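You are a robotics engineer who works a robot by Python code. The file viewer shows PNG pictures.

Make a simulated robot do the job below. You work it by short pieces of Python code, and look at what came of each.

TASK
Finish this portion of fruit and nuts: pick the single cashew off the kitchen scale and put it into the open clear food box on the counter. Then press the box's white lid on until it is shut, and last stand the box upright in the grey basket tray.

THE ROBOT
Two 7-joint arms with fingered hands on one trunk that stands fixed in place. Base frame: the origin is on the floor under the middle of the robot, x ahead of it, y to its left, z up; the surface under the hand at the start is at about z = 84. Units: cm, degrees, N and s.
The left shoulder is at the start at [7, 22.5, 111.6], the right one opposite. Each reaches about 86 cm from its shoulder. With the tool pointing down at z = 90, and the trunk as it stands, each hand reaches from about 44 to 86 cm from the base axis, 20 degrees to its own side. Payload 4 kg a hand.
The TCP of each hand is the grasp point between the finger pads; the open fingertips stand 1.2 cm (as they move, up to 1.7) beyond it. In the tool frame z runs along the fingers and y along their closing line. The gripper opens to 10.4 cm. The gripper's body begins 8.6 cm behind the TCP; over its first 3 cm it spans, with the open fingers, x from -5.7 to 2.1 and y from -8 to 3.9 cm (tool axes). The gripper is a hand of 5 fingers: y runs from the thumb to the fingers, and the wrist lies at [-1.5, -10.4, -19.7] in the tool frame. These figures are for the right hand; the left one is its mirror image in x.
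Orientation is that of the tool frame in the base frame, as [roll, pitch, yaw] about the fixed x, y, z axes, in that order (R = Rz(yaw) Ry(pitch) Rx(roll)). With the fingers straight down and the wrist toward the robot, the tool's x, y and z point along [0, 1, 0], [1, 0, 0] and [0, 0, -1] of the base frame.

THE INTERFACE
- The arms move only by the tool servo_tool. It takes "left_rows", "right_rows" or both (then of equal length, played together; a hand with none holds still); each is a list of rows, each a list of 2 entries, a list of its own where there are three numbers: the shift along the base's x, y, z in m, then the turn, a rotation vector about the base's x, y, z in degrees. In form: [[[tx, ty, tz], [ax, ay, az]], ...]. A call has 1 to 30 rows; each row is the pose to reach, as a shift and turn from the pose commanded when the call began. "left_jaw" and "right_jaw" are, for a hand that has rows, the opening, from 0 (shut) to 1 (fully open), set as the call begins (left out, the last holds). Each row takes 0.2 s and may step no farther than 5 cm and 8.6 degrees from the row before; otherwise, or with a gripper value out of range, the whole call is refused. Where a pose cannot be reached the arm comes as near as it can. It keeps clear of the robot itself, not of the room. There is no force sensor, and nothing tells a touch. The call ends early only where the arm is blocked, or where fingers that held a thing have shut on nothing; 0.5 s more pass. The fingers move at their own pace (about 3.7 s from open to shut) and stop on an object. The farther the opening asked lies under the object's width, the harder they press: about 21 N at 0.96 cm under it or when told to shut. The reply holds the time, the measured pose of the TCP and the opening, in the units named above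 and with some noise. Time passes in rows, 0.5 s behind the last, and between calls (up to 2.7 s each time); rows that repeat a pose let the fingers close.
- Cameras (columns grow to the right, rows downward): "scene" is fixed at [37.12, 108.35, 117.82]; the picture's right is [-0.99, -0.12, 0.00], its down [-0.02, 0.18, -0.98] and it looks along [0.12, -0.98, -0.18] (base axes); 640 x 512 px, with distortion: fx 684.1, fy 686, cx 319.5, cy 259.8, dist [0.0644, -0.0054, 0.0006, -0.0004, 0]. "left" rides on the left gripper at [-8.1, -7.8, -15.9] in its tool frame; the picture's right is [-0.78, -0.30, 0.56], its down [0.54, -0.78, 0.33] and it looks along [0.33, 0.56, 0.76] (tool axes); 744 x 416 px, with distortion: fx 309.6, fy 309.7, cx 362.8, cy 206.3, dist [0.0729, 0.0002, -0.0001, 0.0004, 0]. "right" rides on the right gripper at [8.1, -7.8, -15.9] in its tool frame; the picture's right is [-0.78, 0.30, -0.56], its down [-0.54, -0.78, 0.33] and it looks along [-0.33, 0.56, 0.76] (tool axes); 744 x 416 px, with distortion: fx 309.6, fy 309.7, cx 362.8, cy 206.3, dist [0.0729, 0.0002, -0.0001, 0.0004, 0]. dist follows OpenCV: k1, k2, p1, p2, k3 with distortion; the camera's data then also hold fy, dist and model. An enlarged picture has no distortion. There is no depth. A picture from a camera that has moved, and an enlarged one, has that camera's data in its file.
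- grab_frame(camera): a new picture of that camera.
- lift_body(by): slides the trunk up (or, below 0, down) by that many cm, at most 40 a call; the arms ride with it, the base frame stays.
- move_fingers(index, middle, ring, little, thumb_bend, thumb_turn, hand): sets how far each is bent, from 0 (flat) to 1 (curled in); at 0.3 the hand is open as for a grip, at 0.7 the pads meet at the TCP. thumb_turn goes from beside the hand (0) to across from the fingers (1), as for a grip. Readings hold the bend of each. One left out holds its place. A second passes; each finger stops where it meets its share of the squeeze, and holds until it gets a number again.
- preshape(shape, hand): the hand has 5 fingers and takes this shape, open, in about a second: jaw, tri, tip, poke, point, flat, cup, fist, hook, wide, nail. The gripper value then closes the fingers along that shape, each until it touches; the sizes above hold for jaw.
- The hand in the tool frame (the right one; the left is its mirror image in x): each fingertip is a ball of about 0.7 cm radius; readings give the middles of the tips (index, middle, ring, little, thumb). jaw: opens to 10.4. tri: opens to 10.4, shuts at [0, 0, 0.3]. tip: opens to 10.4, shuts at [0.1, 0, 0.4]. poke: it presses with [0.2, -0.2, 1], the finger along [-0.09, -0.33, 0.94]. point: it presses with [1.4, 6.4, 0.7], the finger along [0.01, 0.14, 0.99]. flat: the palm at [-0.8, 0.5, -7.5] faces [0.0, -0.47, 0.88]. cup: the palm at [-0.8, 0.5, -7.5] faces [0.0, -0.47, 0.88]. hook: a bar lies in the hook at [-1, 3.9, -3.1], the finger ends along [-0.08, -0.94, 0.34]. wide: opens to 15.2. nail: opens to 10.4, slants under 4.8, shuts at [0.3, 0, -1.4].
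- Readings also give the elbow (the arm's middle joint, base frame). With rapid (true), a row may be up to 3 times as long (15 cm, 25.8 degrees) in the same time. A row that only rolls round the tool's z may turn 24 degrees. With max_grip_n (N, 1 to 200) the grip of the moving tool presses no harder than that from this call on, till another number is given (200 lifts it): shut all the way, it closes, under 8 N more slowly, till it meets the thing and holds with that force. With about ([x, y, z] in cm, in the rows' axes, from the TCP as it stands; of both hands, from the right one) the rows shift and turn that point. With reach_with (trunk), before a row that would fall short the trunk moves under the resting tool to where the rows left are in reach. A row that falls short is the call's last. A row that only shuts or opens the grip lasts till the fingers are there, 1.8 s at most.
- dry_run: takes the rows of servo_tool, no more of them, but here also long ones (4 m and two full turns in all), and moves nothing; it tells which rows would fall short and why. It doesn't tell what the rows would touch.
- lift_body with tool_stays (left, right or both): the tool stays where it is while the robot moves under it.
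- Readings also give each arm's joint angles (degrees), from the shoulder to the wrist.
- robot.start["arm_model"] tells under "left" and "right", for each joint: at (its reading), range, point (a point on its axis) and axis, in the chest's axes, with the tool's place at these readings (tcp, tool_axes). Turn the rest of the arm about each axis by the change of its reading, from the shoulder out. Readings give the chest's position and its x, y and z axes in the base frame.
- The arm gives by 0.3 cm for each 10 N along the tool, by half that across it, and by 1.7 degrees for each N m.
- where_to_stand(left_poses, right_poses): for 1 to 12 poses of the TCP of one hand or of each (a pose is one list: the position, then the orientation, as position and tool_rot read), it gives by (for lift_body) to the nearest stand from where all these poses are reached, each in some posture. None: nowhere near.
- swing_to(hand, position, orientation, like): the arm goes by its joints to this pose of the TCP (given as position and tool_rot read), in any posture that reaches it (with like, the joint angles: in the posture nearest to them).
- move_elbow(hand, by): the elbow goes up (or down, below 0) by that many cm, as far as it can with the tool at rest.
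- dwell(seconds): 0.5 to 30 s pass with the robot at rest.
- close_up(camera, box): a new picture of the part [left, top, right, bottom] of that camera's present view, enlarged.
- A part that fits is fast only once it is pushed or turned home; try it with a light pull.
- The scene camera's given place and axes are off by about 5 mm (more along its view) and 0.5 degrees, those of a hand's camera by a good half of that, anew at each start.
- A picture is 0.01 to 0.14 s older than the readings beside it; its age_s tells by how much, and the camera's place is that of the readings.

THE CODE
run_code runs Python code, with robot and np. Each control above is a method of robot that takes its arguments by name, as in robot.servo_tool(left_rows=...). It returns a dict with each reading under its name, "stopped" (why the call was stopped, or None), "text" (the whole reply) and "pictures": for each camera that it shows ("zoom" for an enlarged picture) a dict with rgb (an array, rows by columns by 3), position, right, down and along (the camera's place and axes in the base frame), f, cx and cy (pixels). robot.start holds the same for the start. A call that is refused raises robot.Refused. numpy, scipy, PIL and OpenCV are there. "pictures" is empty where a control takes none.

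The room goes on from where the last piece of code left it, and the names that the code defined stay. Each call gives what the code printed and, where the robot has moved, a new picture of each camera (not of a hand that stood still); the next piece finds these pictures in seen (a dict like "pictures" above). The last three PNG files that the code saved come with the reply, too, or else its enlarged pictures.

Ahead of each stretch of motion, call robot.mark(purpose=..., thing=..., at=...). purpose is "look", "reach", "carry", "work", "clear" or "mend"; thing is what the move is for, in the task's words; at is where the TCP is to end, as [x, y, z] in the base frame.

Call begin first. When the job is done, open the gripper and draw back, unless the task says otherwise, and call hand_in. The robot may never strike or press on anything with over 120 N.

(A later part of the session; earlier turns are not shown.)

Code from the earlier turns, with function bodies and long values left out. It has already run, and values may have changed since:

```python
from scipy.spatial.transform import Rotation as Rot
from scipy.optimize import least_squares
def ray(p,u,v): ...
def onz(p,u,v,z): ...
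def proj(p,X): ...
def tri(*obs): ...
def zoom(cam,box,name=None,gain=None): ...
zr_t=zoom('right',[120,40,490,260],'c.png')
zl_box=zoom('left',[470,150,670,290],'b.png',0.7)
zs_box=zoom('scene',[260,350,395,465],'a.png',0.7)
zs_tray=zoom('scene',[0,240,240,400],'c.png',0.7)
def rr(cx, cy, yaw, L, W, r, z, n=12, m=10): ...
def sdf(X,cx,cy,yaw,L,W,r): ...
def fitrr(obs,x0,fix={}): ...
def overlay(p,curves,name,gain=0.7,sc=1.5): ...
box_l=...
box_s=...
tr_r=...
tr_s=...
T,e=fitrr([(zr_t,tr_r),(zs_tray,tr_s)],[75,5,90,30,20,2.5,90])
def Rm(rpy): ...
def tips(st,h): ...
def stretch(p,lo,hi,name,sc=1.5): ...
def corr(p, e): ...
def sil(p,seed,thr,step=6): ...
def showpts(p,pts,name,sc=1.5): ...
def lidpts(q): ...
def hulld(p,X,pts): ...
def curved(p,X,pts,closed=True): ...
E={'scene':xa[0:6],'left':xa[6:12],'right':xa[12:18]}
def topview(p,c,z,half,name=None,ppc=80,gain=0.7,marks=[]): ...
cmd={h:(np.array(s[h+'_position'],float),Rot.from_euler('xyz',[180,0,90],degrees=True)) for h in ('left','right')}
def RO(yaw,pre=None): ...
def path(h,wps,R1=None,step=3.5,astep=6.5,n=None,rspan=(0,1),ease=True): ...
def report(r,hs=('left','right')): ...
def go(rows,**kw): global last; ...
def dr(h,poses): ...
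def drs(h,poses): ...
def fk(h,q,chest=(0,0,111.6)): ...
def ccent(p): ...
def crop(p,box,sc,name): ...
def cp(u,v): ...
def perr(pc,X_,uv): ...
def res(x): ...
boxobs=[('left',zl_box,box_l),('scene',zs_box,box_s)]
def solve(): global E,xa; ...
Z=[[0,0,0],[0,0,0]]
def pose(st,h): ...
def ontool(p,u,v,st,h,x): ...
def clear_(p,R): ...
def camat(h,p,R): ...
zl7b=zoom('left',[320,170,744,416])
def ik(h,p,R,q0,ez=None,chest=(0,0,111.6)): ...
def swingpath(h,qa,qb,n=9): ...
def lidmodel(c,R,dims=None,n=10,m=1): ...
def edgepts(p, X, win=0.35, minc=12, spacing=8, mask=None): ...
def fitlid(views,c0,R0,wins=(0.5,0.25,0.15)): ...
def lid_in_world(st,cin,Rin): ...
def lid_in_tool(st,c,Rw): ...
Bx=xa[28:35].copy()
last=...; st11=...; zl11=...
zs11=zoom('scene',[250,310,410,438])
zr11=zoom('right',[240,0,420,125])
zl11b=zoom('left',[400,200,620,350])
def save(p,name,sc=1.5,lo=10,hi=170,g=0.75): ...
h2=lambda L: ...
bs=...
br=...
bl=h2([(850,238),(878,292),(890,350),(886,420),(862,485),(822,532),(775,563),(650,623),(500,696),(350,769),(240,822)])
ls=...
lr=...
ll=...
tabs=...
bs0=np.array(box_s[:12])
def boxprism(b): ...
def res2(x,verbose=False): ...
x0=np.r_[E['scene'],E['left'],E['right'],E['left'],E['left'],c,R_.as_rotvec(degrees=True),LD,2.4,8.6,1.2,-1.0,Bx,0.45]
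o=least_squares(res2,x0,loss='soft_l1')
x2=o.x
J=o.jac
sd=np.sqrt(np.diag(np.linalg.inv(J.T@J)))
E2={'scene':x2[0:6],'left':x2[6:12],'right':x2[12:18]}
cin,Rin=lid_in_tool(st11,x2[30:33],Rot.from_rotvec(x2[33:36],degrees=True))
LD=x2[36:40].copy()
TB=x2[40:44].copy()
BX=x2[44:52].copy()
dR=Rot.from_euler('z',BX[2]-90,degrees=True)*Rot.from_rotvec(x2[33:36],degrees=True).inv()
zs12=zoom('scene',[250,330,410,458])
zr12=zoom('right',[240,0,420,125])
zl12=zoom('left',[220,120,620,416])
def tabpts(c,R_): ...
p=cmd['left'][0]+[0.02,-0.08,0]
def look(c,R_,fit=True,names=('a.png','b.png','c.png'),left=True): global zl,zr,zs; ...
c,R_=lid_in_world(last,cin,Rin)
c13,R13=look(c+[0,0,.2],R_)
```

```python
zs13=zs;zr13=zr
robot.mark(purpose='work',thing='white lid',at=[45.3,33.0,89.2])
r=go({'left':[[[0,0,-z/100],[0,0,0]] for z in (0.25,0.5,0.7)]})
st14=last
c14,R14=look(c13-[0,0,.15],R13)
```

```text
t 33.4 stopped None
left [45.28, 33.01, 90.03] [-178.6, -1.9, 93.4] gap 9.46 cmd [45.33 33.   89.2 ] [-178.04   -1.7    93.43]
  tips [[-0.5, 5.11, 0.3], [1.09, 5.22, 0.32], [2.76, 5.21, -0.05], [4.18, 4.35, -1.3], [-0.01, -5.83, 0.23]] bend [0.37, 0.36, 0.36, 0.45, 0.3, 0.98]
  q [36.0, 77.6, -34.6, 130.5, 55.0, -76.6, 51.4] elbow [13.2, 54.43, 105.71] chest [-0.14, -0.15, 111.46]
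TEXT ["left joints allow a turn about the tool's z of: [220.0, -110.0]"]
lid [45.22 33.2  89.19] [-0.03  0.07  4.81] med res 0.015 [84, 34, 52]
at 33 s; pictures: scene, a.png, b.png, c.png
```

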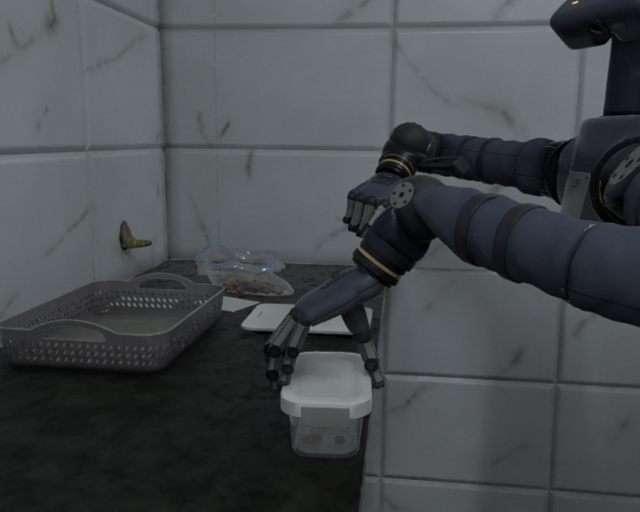

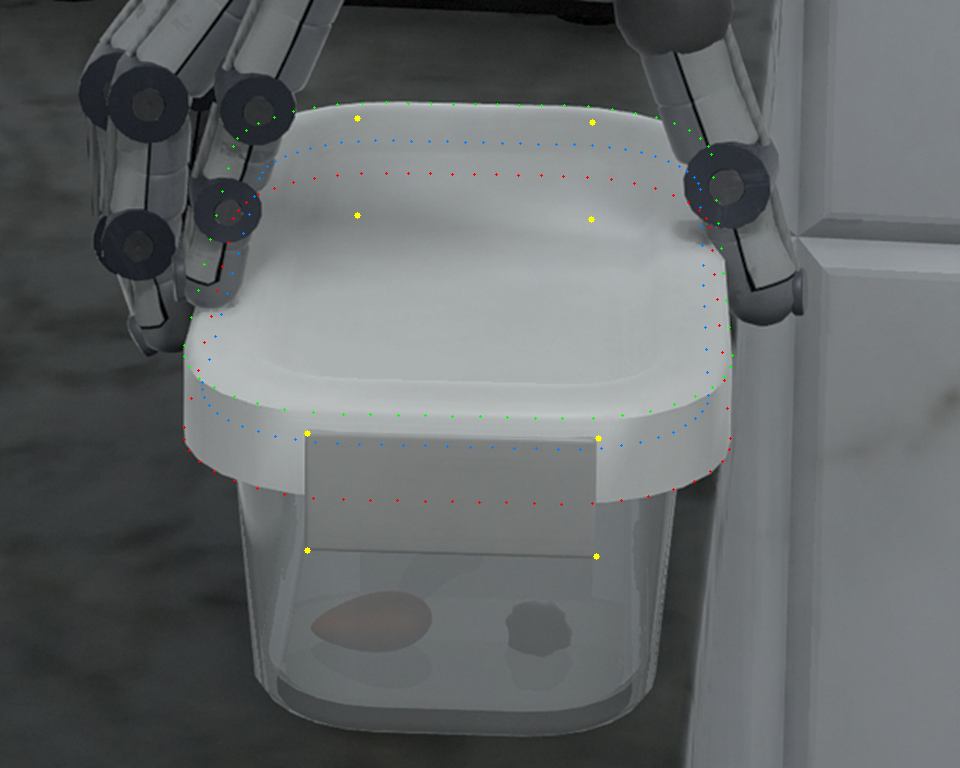

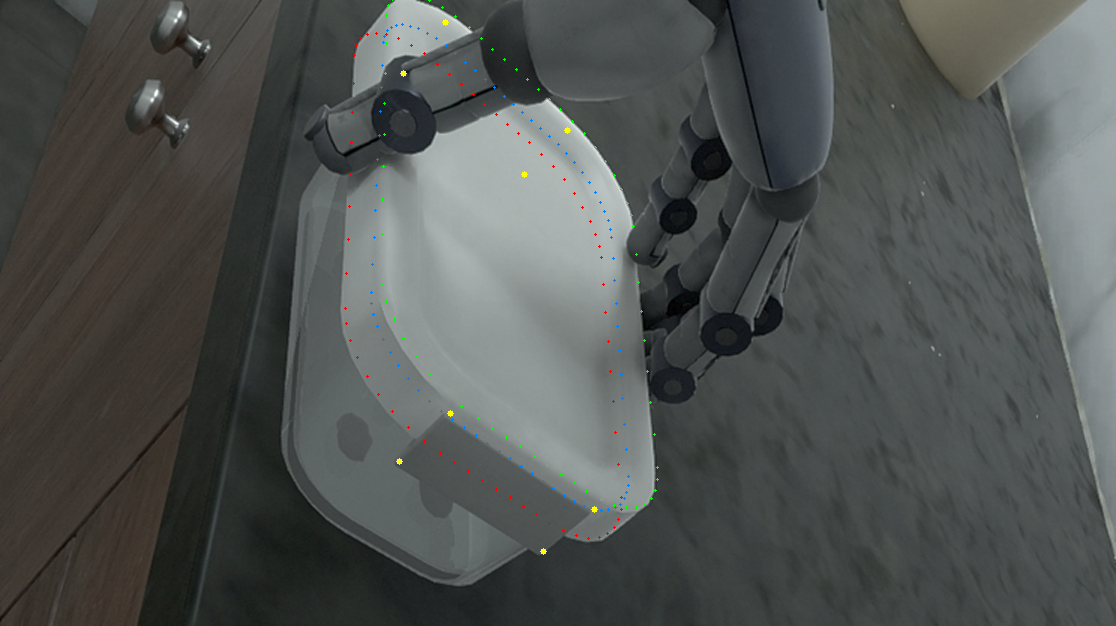

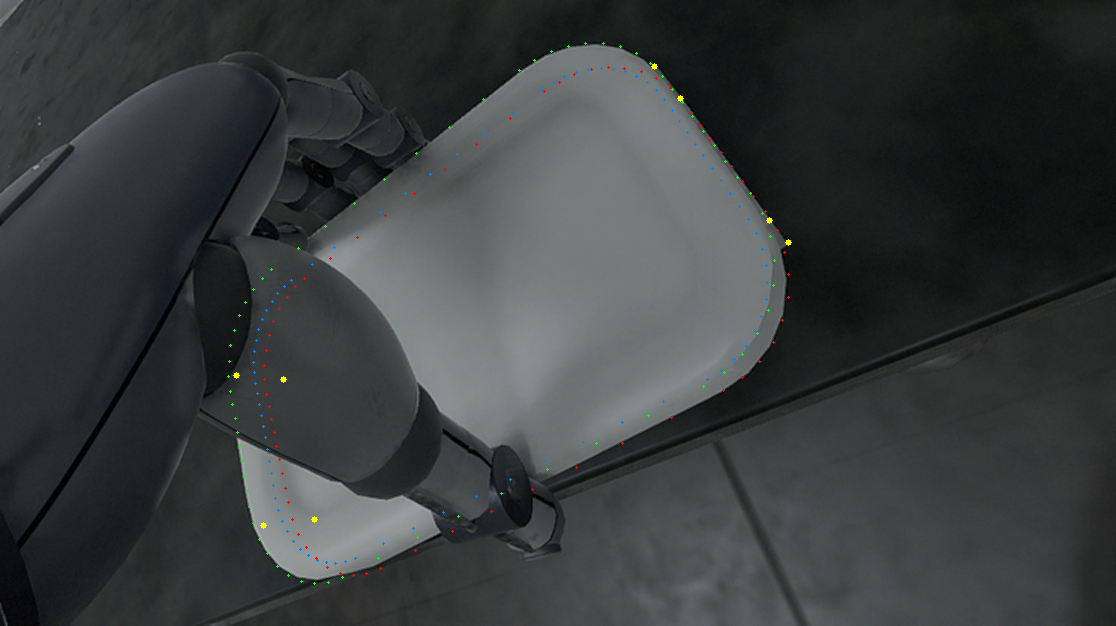

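```python
zs14=zs;zr14=zr
r=go({'left':[[[0,0,-z/100],[0,0,0]] for z in (0.3,0.6)]})
st15=last
c15,R15=look(c14,R14)
zs15=zs;zr15=zr
def edge_v(p,u0,u1,v0,v1):
    g=p['rgb'][v0:v1,u0:u1].astype(float).mean(2).mean(1);d=abs(np.diff(g));j=d.argmax();w=d[max(j-2,0):j+3];return v0+(w*np.arange(max(j-2,0),max(j-2,0)+len(w))).sum()/w.sum()
for p in (zs13,zs14,zs15):
    print([round(edge_v(p,*b),1) for b in ((280,300,55,90),(370,390,55,90),(190,196,312,345),(402,410,318,350),(290,310,480,500))])
```

```text
t 34.0 stopped None
left [45.34, 33.05, 89.86] [-179.0, -2.1, 93.5] gap 9.39 cmd [45.33 33.   88.6 ] [-178.04   -1.7    93.43]
  tips [[-0.5, 5.11, 0.3], [1.14, 5.12, 0.3], [2.76, 5.21, -0.05], [4.18, 4.35, -1.3], [-0.04, -5.88, 0.18]] bend [0.37, 0.37, 0.36, 0.45, 0.34, 0.98]
  q [35.6, 77.6, -34.8, 130.5, 54.2, -76.2, 51.6] elbow [13.2, 54.43, 105.71] chest [-0.23, -0.08, 111.55]
TEXT ["left joints allow a turn about the tool's z of: [220.0, -110.0]"]
lid [45.18 33.11 89.15] [-0.16  0.28  4.23] med res 0.014 [80, 12, 85]
[np.float64(63.7), np.float64(66.2), np.float64(323.0), np.float64(329.4), np.float64(488.5)]
[np.float64(67.8), np.float64(70.0), np.float64(327.5), np.float64(333.7), np.float64(488.5)]
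[np.float64(67.8), np.float64(70.0), np.float64(327.8), np.float64(333.9), np.float64(488.6)]
at 34 s; pictures: scene, a.png, b.png, c.png
```

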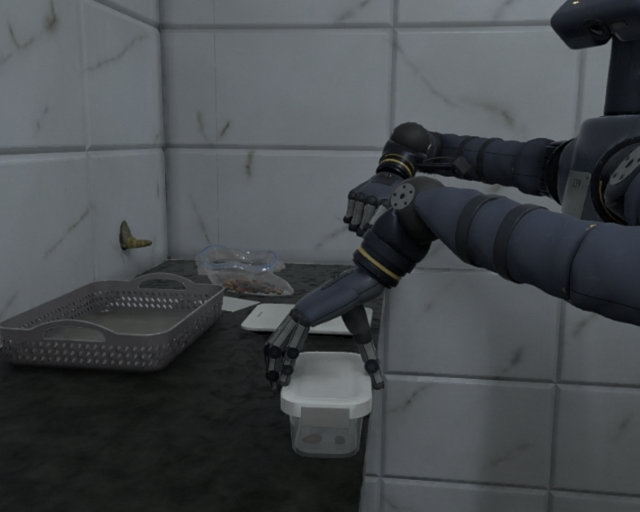

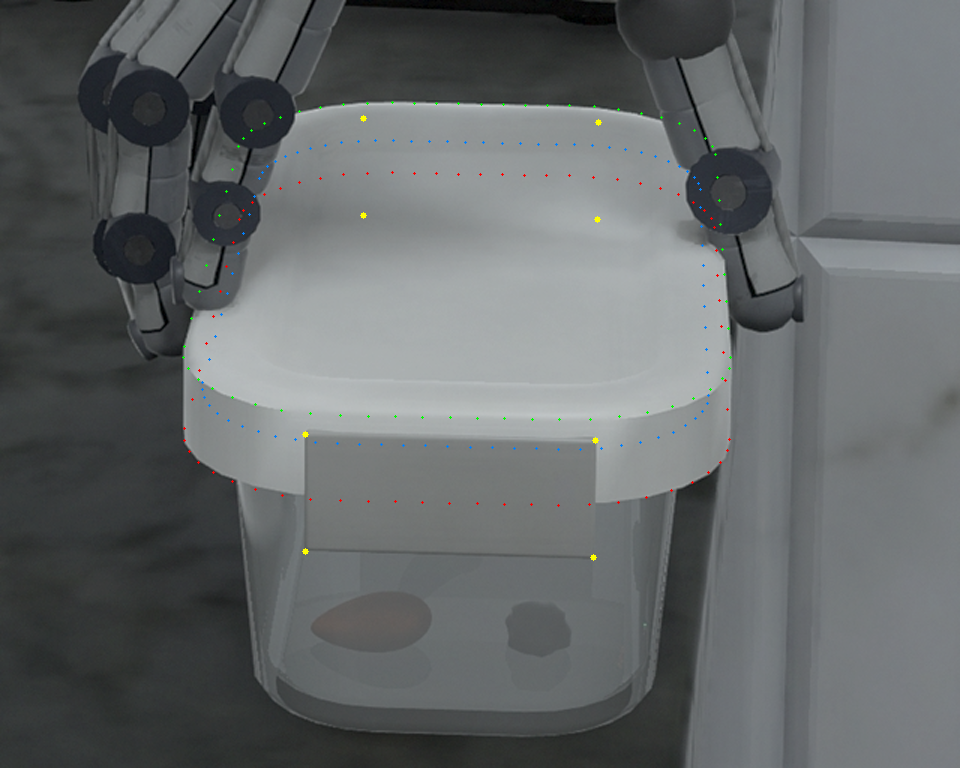

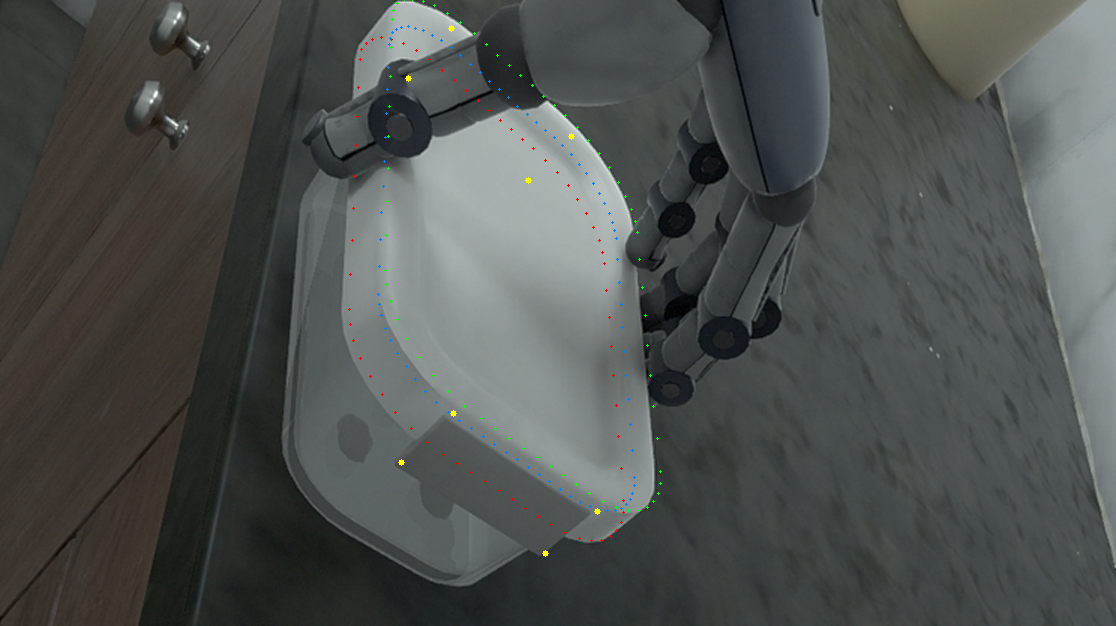

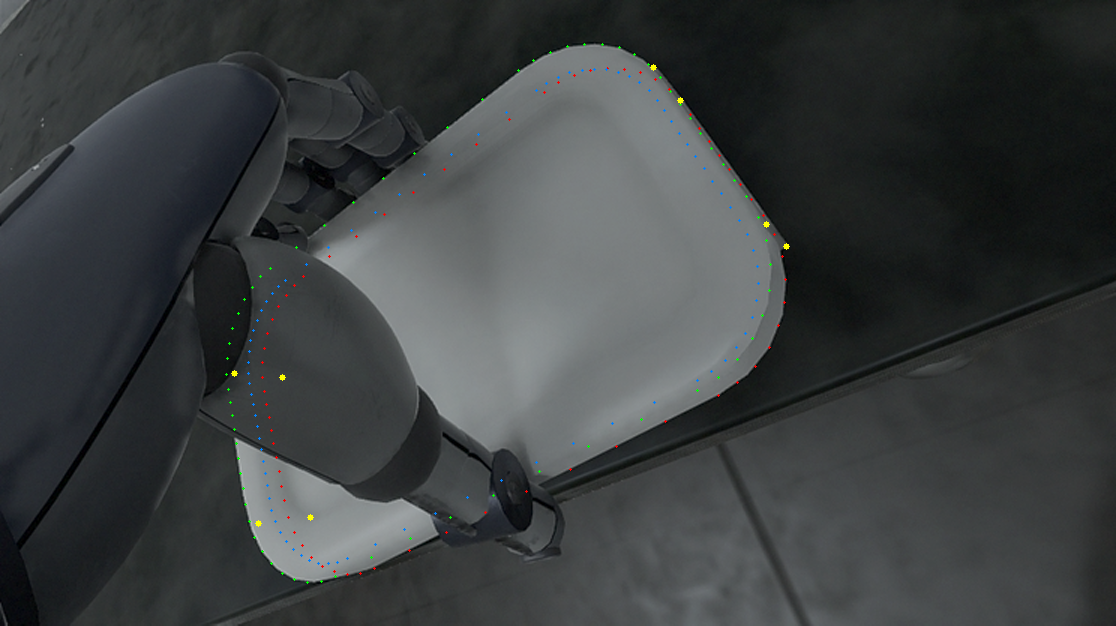

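```python
robot.mark(purpose='work',thing='white lid',at=[45.3,33.0,90.8])
r=go({'left':[[[0,0,z/100],[0,0,0]] for z in (0.7,1.3,1.8,2.2)]})
st16=last
c16,R16=look(c15+[0,0,0.75],R15)
print(tips(last,'left'));cin,Rin=lid_in_tool(last,c16,R16)
print([round(edge_v(zs,*b),1) for b in ((280,300,25,60),(370,390,25,60),(190,196,282,315),(402,410,288,325),(290,310,450,500))])
```

```text
t 35.1 stopped None
left [45.36, 32.86, 90.79] [-177.9, -1.9, 93.4] gap 9.46 cmd [45.33 33.   90.8 ] [-178.04   -1.7    93.43]
  tips [[-0.56, 5.01, 0.22], [1.14, 5.12, 0.3], [2.7, 5.05, 0.05], [4.18, 4.35, -1.3], [0.01, -5.76, 0.18]] bend [0.37, 0.37, 0.36, 0.45, 0.34, 0.98]
  q [37.4, 77.4, -33.8, 130.5, 57.0, -78.5, 50.6] elbow [13.1, 54.41, 106.03] chest [0.01, 0.08, 111.42]
TEXT ["left joints allow a turn about the tool's z of: [220.0, -110.0]"]
lid [45.04 33.13 89.87] [0.78 0.41 4.08] med res 0.015 [87, 46, 74]
[[50.38 32.61 90.37]
 [50.39 34.32 90.34]
 [50.24 35.86 90.64]
 [49.5  37.25 92.07]
 [39.61 32.53 90.82]]
in tool [ 0.26 -0.27  0.94] [-1.7  -1.12 -0.66]
[np.float64(50.2), np.float64(51.8), np.float64(298.1), np.float64(303.3), np.float64(461.5)]
at 35 s; pictures: scene, left, a.png, b.png, c.png
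```

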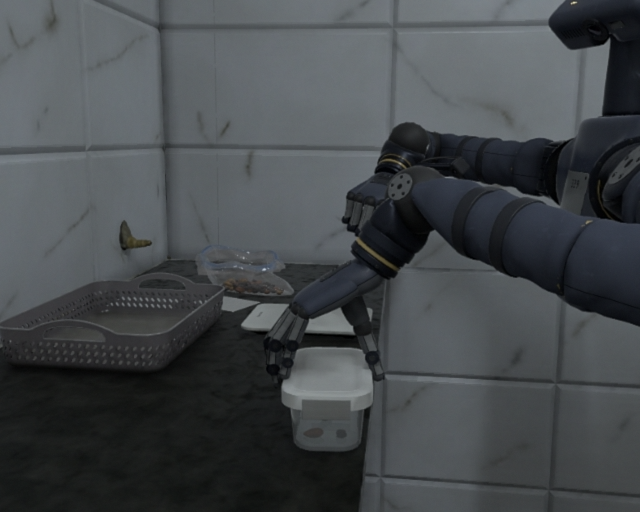

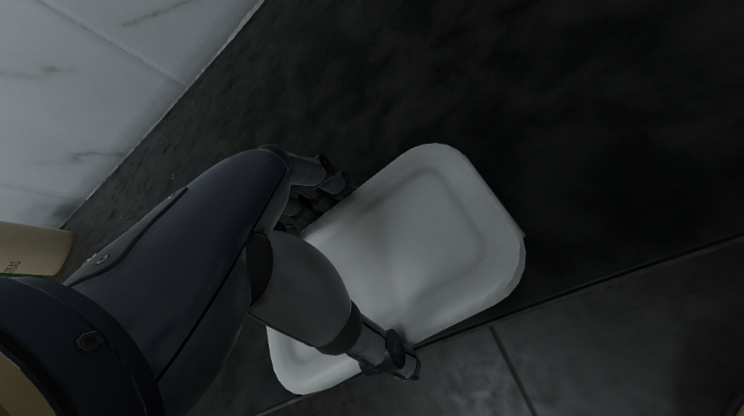

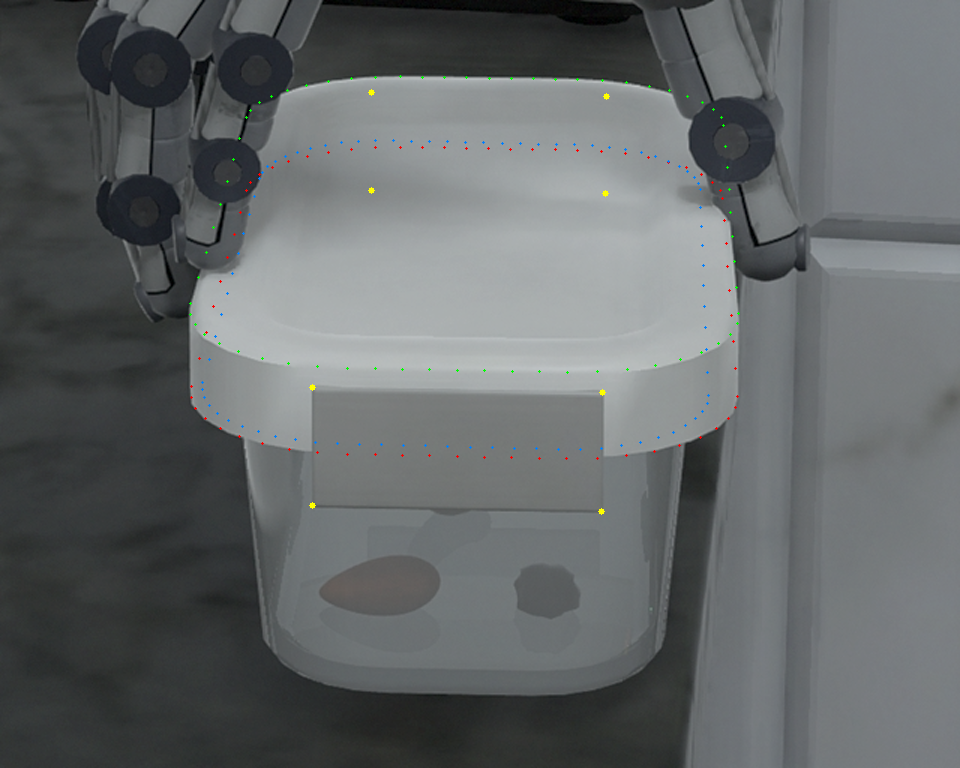

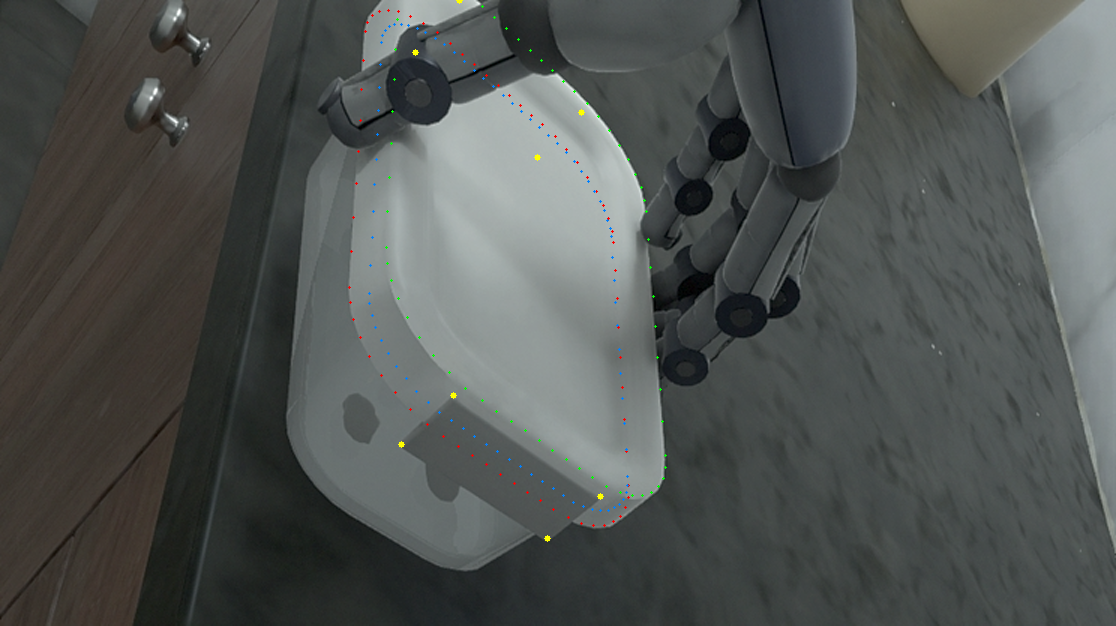

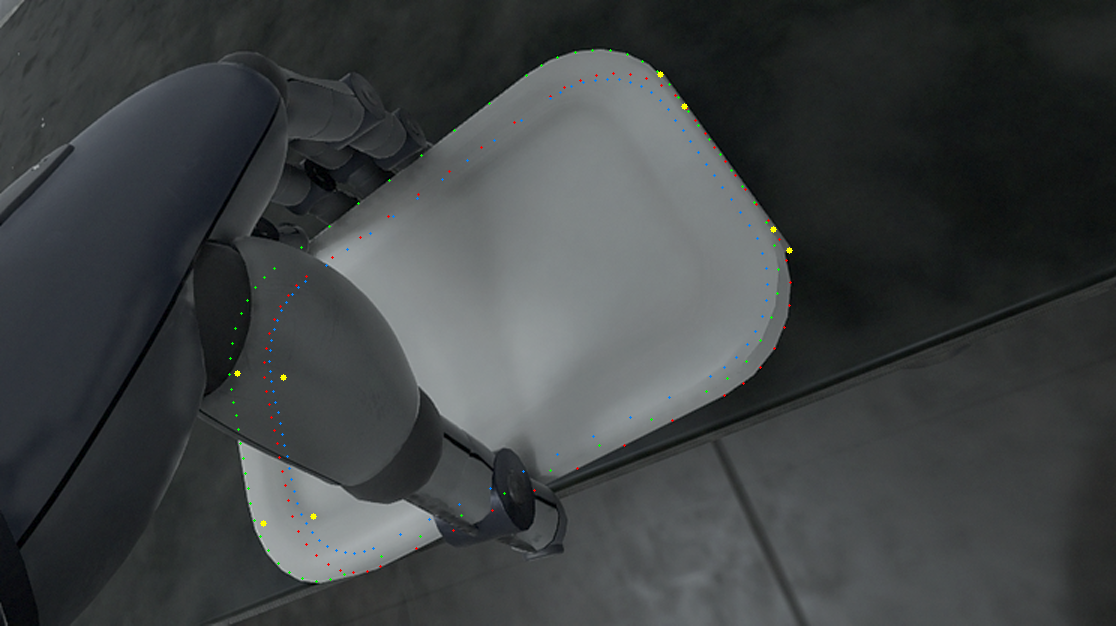

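```python
T,e=fitrr([(corr(zr_t,E['right']),tr_r),(corr(zs_tray,E['scene']),tr_s)],T);print(T,e)
for z in (90,90.5): print(fitrr([(corr(zr_t,E['right']),tr_r)],T,{6:z}))
zs_t2=zoom('scene',[0,240,240,400])
overlay(corr(zr_t,E['right']),[rr(*T),rr(79.5,6,88,16.9,9.7,3,90.5),rr(79.5,6,88,14,7.2,2,84.4)],'a.png')
overlay(corr(zs_t2,E['scene']),[rr(*T),rr(79.5,6,88,16.9,9.7,3,90.5),rr(79.5,6,88,14,7.2,2,84.4)],'b.png')
print('handle',tri((corr(zr_t,E['right']),224,80),(corr(zs_t2,E['scene']),185,256)))
topview(corr(zr_t,E['right']),(81,4),90.5,20,'c.png',ppc=22);
```

```text
[81.64  2.98 88.18 32.8  25.32  3.14 90.43] 0.1581861878347912
(array([82.01,  2.86, 88.43, 33.3 , 25.39,  3.08, 90.  ]), 0.04720741982495794)
(array([81.58,  2.95, 88.43, 32.91, 25.1 ,  3.05, 90.5 ]), 0.04665510050219956)
handle (array([81.42, 20.08, 91.62]), [1.0305886939046836, 1.030588693904696])
at 35 s; pictures: a.png, b.png, c.png
```

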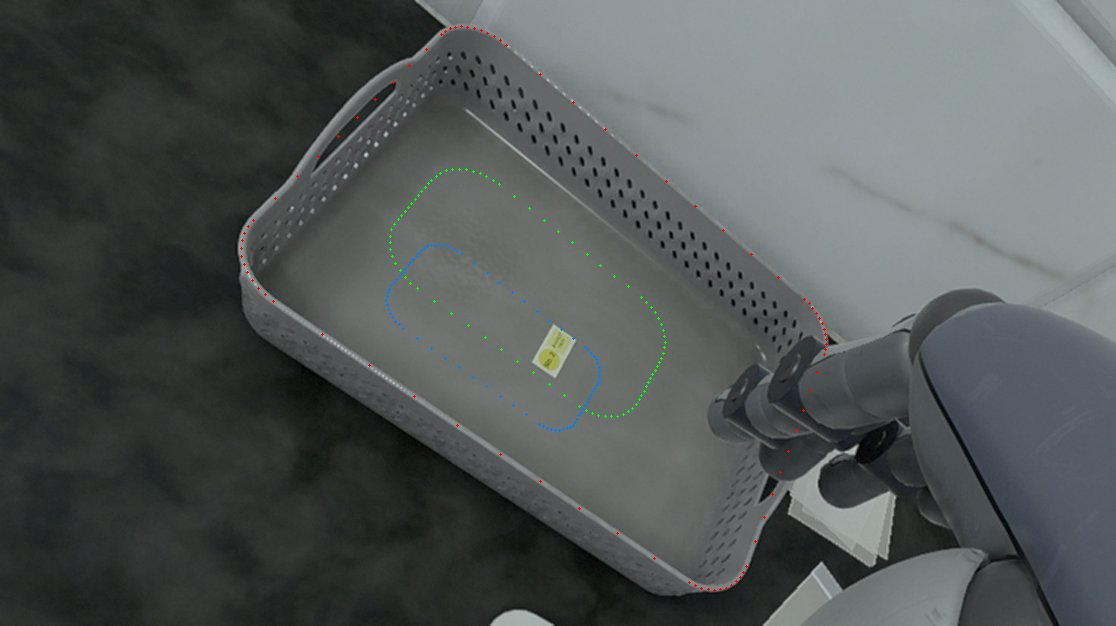

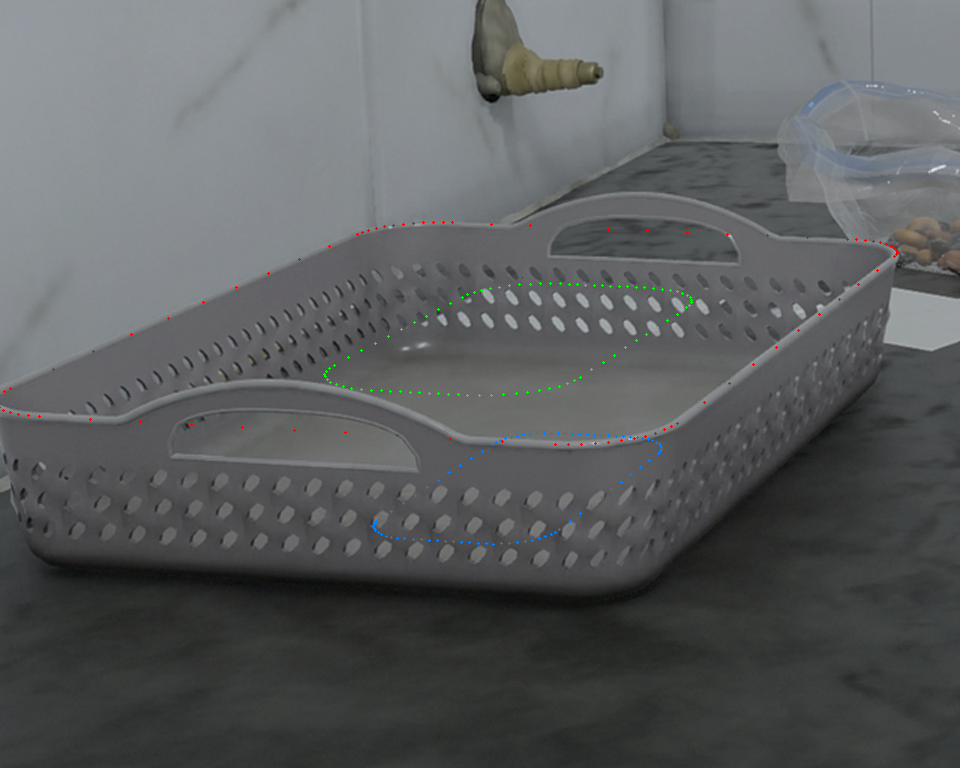

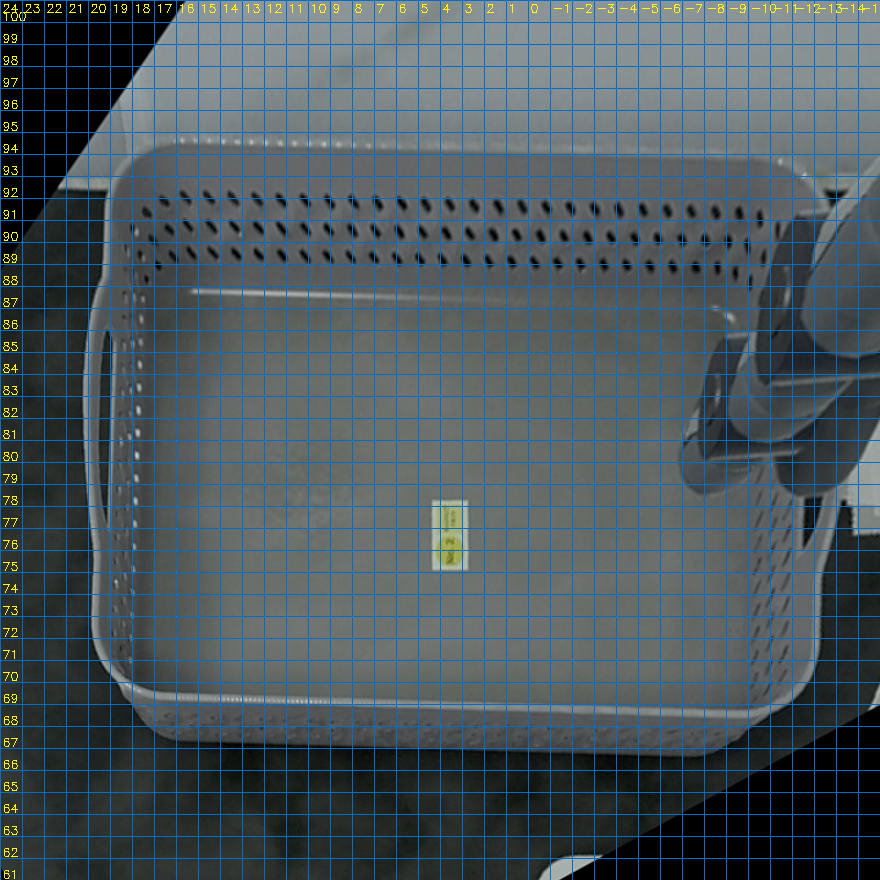

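```python
Rt=Rot.from_euler('z',-1.6,degrees=True)*Rot.from_rotvec([0.7,0.25,4.0],degrees=True).inv()*cmd['left'][1]
rows=path('left',[[46.5,32.2,94.3],[53,27,98.3],[64,17.8,99.8],[74,9.5,99.6],[78.6,6.0,97.3],[79.4,5.5,94],[79.5,5.5,91.3]],Rt,n=22,rspan=(0,0.8))
d=robot.dry_run(left_rows=rows)['text'];print(d)
if d.startswith('every'):
    robot.mark(purpose='carry',thing='food box',at=[79.5,5.5,90.3])
    r=go({'left':rows})
    st17=last
    c,R_=lid_in_world(last,cin,Rin);print(c,R_.as_rotvec(degrees=True))
    zs17=zoom('scene',[0,220,240,400]);zl17=zoom('left',[150,50,744,416]);zr17=zoom('right',[330,200,640,416])
    for p,k,n_ in ((zs17,'scene','a.png'),(zl17,'left','b.png'),(zr17,'right','c.png')):
        overlay(corr(p,E2[k]),[*lidmodel(c,R_,m=8),rr(*T)],n_)
```

```text
left hand would fall short: row 18, 19, 20, 21, 22 (row 18: the arm is stretched; short by 0.5 cm and 0.0 degrees; no clear posture reaches the last pose from here; it does with the tool turned by [-1.0, -30.0, -1.0] degrees about the base axes; with reach_with the robot looks for a place from which the rows are in reach)
left fingertips at the last pose, as now bent (base frame): [[84.5, 4.7, 90.8], [84.6, 6.4, 90.9], [84.7, 8.0, 91.1], [84.0, 9.5, 92.5], [73.7, 5.7, 91.3]]
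at 35 s; pictures: scene
```

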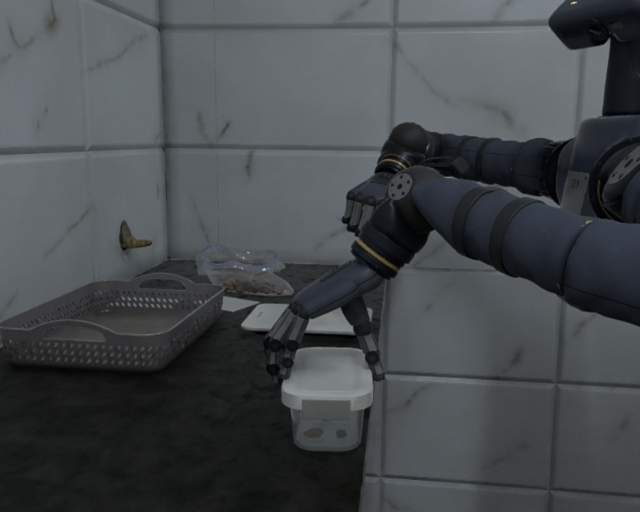

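```python
rows=path('left',[[46.5,32.2,94.3],[53,27,98.3],[63.5,18.3,99.8],[73,11,99.5],[77.3,7.8,97.3],[78.1,7.3,94],[78.2,7.3,91.3]],Rt,n=21,rspan=(0,0.8))
d=robot.dry_run(left_rows=rows)['text'];print(d)
if d.startswith('every'):
    robot.mark(purpose='carry',thing='food box',at=[78.2,7.3,90.3])
    r=go({'left':rows})
    st17=last
    c,R_=lid_in_world(last,cin,Rin);print(c,R_.as_rotvec(degrees=True))
    zs17=zoom('scene',[0,220,240,400]);zl17=zoom('left',[150,50,744,416]);zr17=zoom('right',[330,200,640,416])
    for p,k,n_ in ((zs17,'scene','a.png'),(zl17,'left','b.png'),(zr17,'right','c.png')):
        overlay(corr(p,E2[k]),[*lidmodel(c,R_,m=8),rr(*T)],n_)
```

```text
every row is in reach
left fingertips at the last pose, as now bent (base frame): [[83.2, 6.5, 90.8], [83.3, 8.2, 90.9], [83.4, 9.8, 91.1], [82.7, 11.3, 92.5], [72.4, 7.5, 91.3]]
t 39.8 stopped None
left [78.18, 7.31, 91.26] [-177.9, -0.8, 87.7] gap 9.45 cmd [78.2  7.3 91.3] [-178.28   -1.     87.84]
  tips [[-0.56, 5.01, 0.22], [1.14, 5.12, 0.3], [2.7, 5.05, 0.05], [4.18, 4.35, -1.3], [0.1, -5.8, 0.2]] bend [0.37, 0.37, 0.36, 0.45, 0.34, 0.98]
  q [81.0, -1.2, -52.6, 29.5, 38.0, -67.1, 23.8] elbow [39.69, 20.09, 107.64] chest [-0.01, 0.04, 111.61]
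TEXT ["left joints allow a turn about the tool's z of: [20.0, -20.0]"]
[77.89  7.6  90.34] [-0.3   0.4  -1.62]
at 40 s; pictures: scene, left, a.png, b.png, c.png
```

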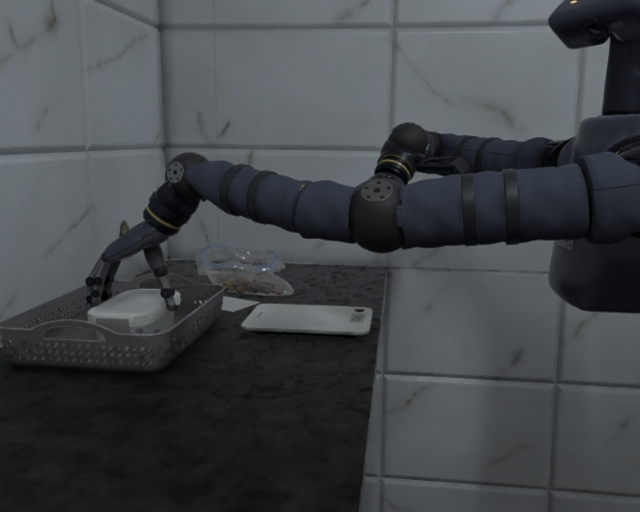

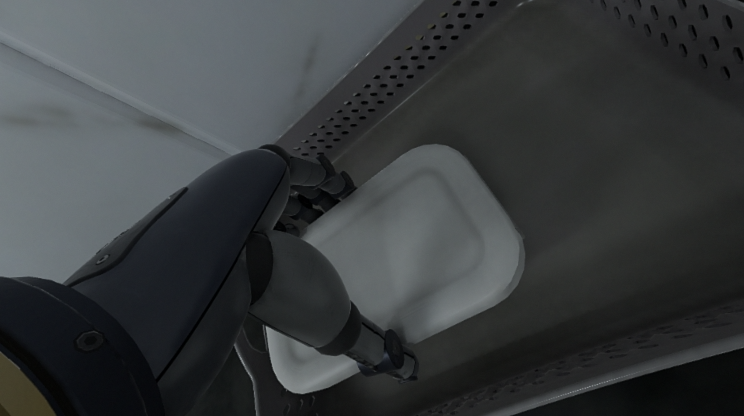

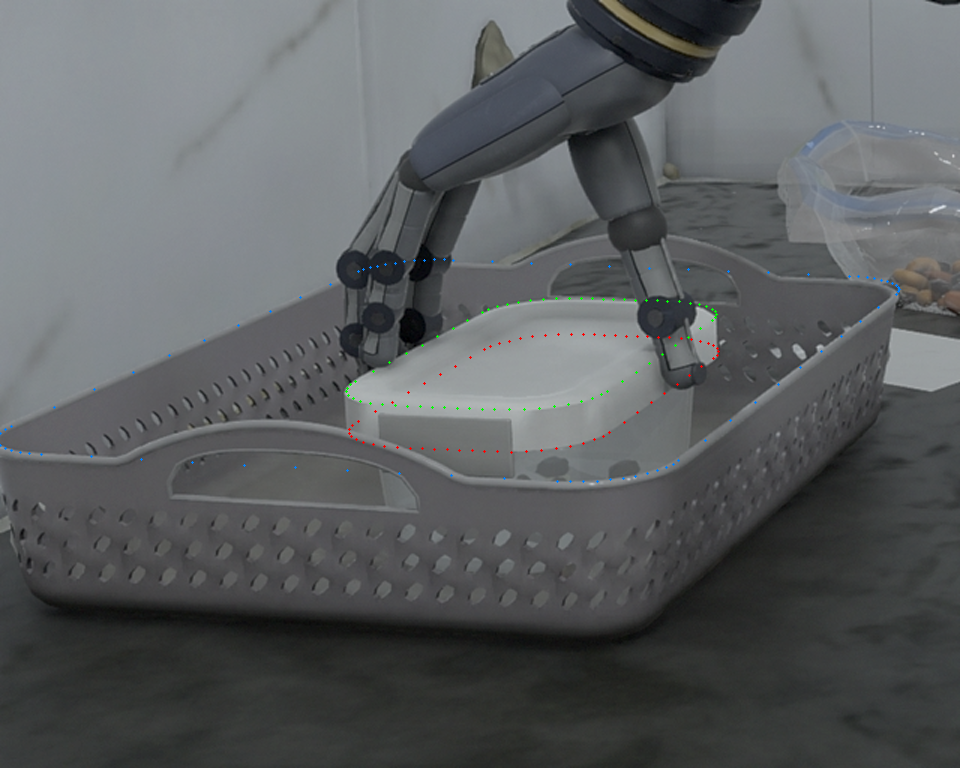

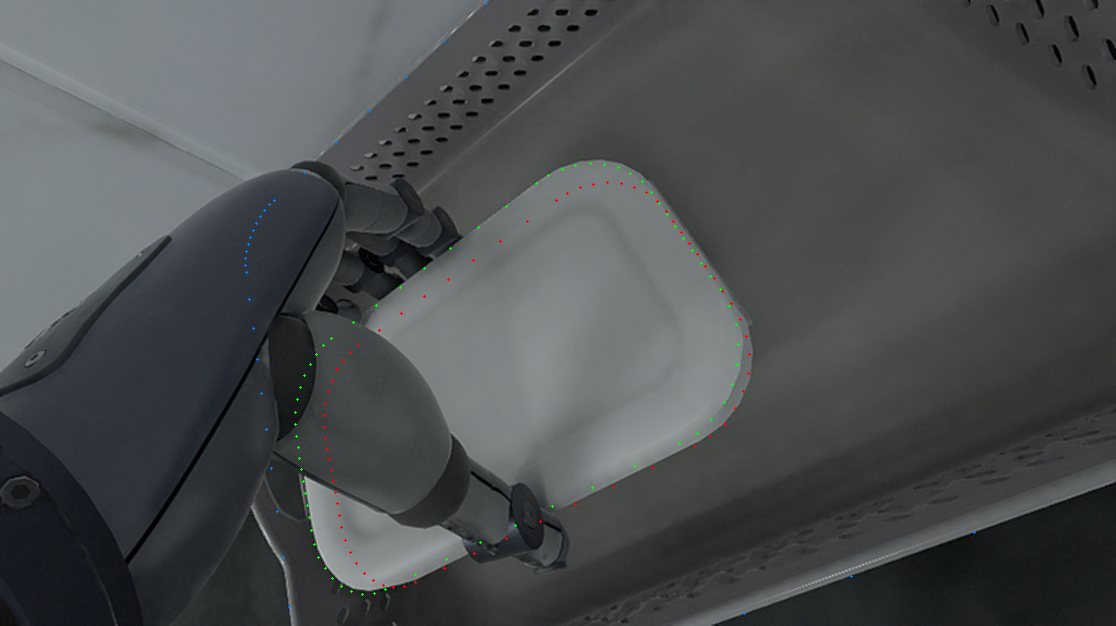

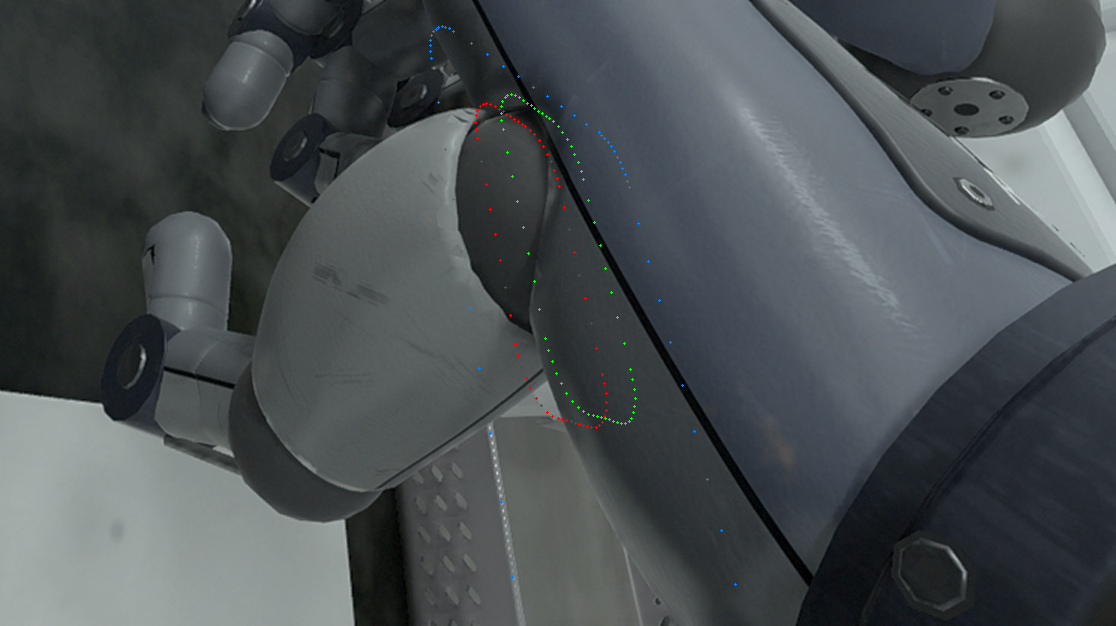

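```python
r=go({'left':[[[0,0,-z/100],[0,0,0]] for z in (0.5,0.9,1.15)]})
zs18=zoom('scene',[0,220,240,400],'a.png',0.7)
for p in (zs17,zs18): print([round(edge_v(p,*b),1) for b in ((350,360,190,225),(290,320,270,305))],p['f'])
```

```text
t 40.6 stopped None
left [78.2, 7.24, 90.31] [-178.4, -1.0, 87.8] gap 9.45 cmd [78.2   7.3  90.15] [-178.28   -1.     87.84]
  tips [[-0.56, 5.01, 0.22], [1.14, 5.12, 0.3], [2.7, 5.05, 0.05], [4.18, 4.35, -1.3], [0.1, -5.8, 0.2]] bend [0.37, 0.37, 0.36, 0.45, 0.34, 0.98]
  q [80.0, -1.2, -52.7, 29.7, 37.5, -66.0, 24.1] elbow [39.47, 19.94, 107.23] chest [-0.1, -0.07, 111.58]
TEXT ["left joints allow a turn about the tool's z of: [20.0, -20.0]"]
[np.float64(200.0), np.float64(277.5)] 1856.1
[np.float64(214.4), np.float64(294.4)] 1856.1
at 41 s; pictures: scene, left, a.png
```

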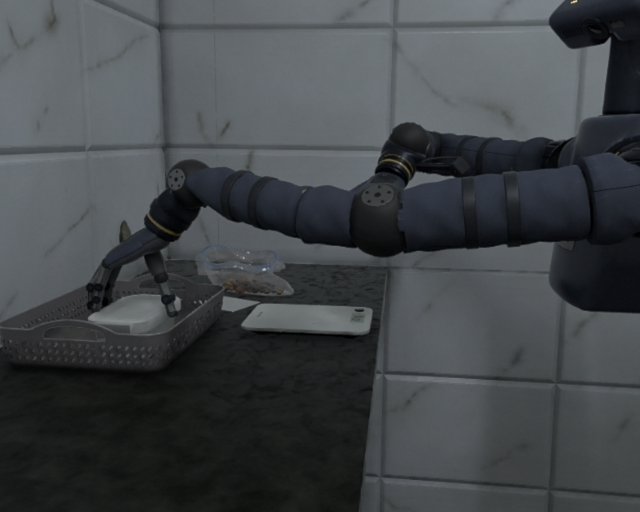

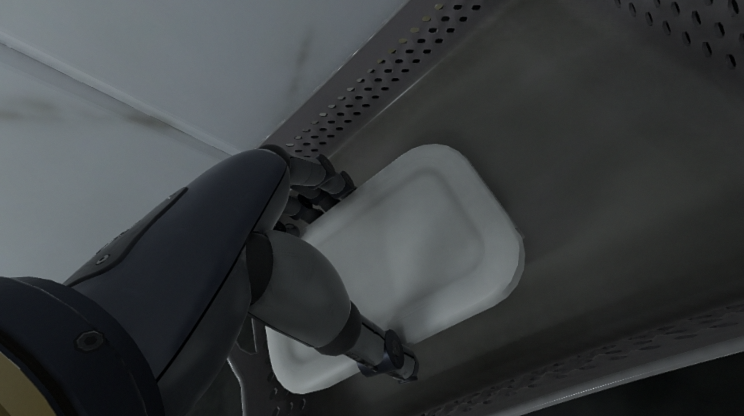

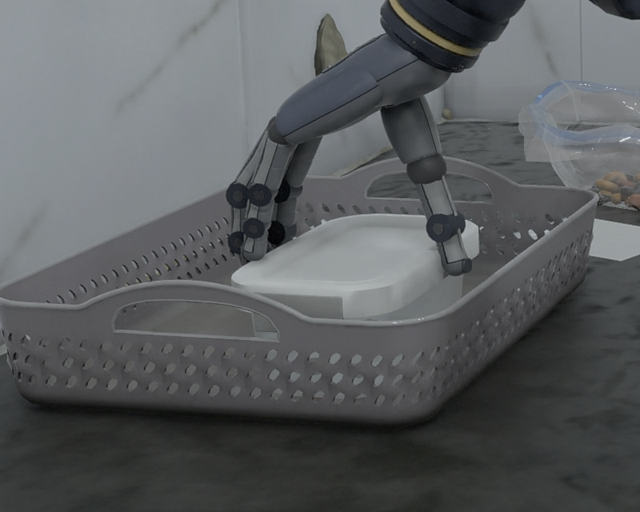

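```python
robot.mark(purpose='clear',thing='food box',at=[62,22,104])
r=go({'left':[Z]},left_jaw=11.4/15.2)
if r['left_finger_gap']>10.8:
    rows=path('left',[[77.9,7.5,94],[75.5,9.6,98.5],[62,22,104]],n=10)
    d=robot.dry_run(left_rows=rows)['text'];print(d)
    if d.startswith('every'):
        r=go({'left':rows})
        zs19=zoom('scene',[0,220,240,400]);zl19=zoom('left',[440,0,744,200]);
        overlay(corr(zs19,E['scene']),[rr(*T)],'a.png');overlay(corr(zl19,E['left']),[rr(*T)],'b.png',0.6)
```

```text
t 42.2 stopped None
left [78.27, 7.35, 90.15] [-178.2, -0.9, 87.8] gap 11.35 cmd [78.2   7.3  90.15] [-178.28   -1.     87.84]
  tips [[-0.57, 6.26, 0.01], [1.12, 6.4, 0.04], [2.75, 6.51, -0.19], [4.32, 6.23, -2.34], [-0.08, -6.41, -0.14]] bend [0.28, 0.27, 0.27, 0.24, 0.19, 0.97]
  q [80.0, -1.3, -52.7, 29.2, 37.6, -65.9, 23.9] elbow [39.71, 20.28, 106.95] chest [-0.0, 0.02, 111.63]
TEXT ["left joints allow a turn about the tool's z of: [20.0, -20.0]"]
every row is in reach
left fingertips at the last pose, as now bent (base frame): [[68.3, 21.2, 103.8], [68.4, 22.9, 103.7], [68.6, 24.6, 104.1], [68.4, 26.0, 106.2], [55.6, 22.2, 104.3]]
t 44.5 stopped None
left [61.97, 22.14, 104.01] [-178.3, -0.9, 87.8] gap 11.36 cmd [ 62.  22. 104.] [-178.28   -1.     87.84]
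  tips [[-0.66, 6.42, -0.04], [1.12, 6.4, 0.04], [2.75, 6.51, -0.19], [4.32, 6.23, -2.34], [-0.02, -6.37, -0.13]] bend [0.28, 0.27, 0.27, 0.24, 0.19, 0.97]
  q [74.9, 36.4, -44.0, 93.4, 52.1, -99.8, 34.8] elbow [33.72, 41.17, 105.86] chest [-0.0, 0.03, 111.68]
TEXT ["left joints allow a turn about the tool's z of: [110.0, -120.0]"]
at 45 s; pictures: scene, left, a.png, b.png
```

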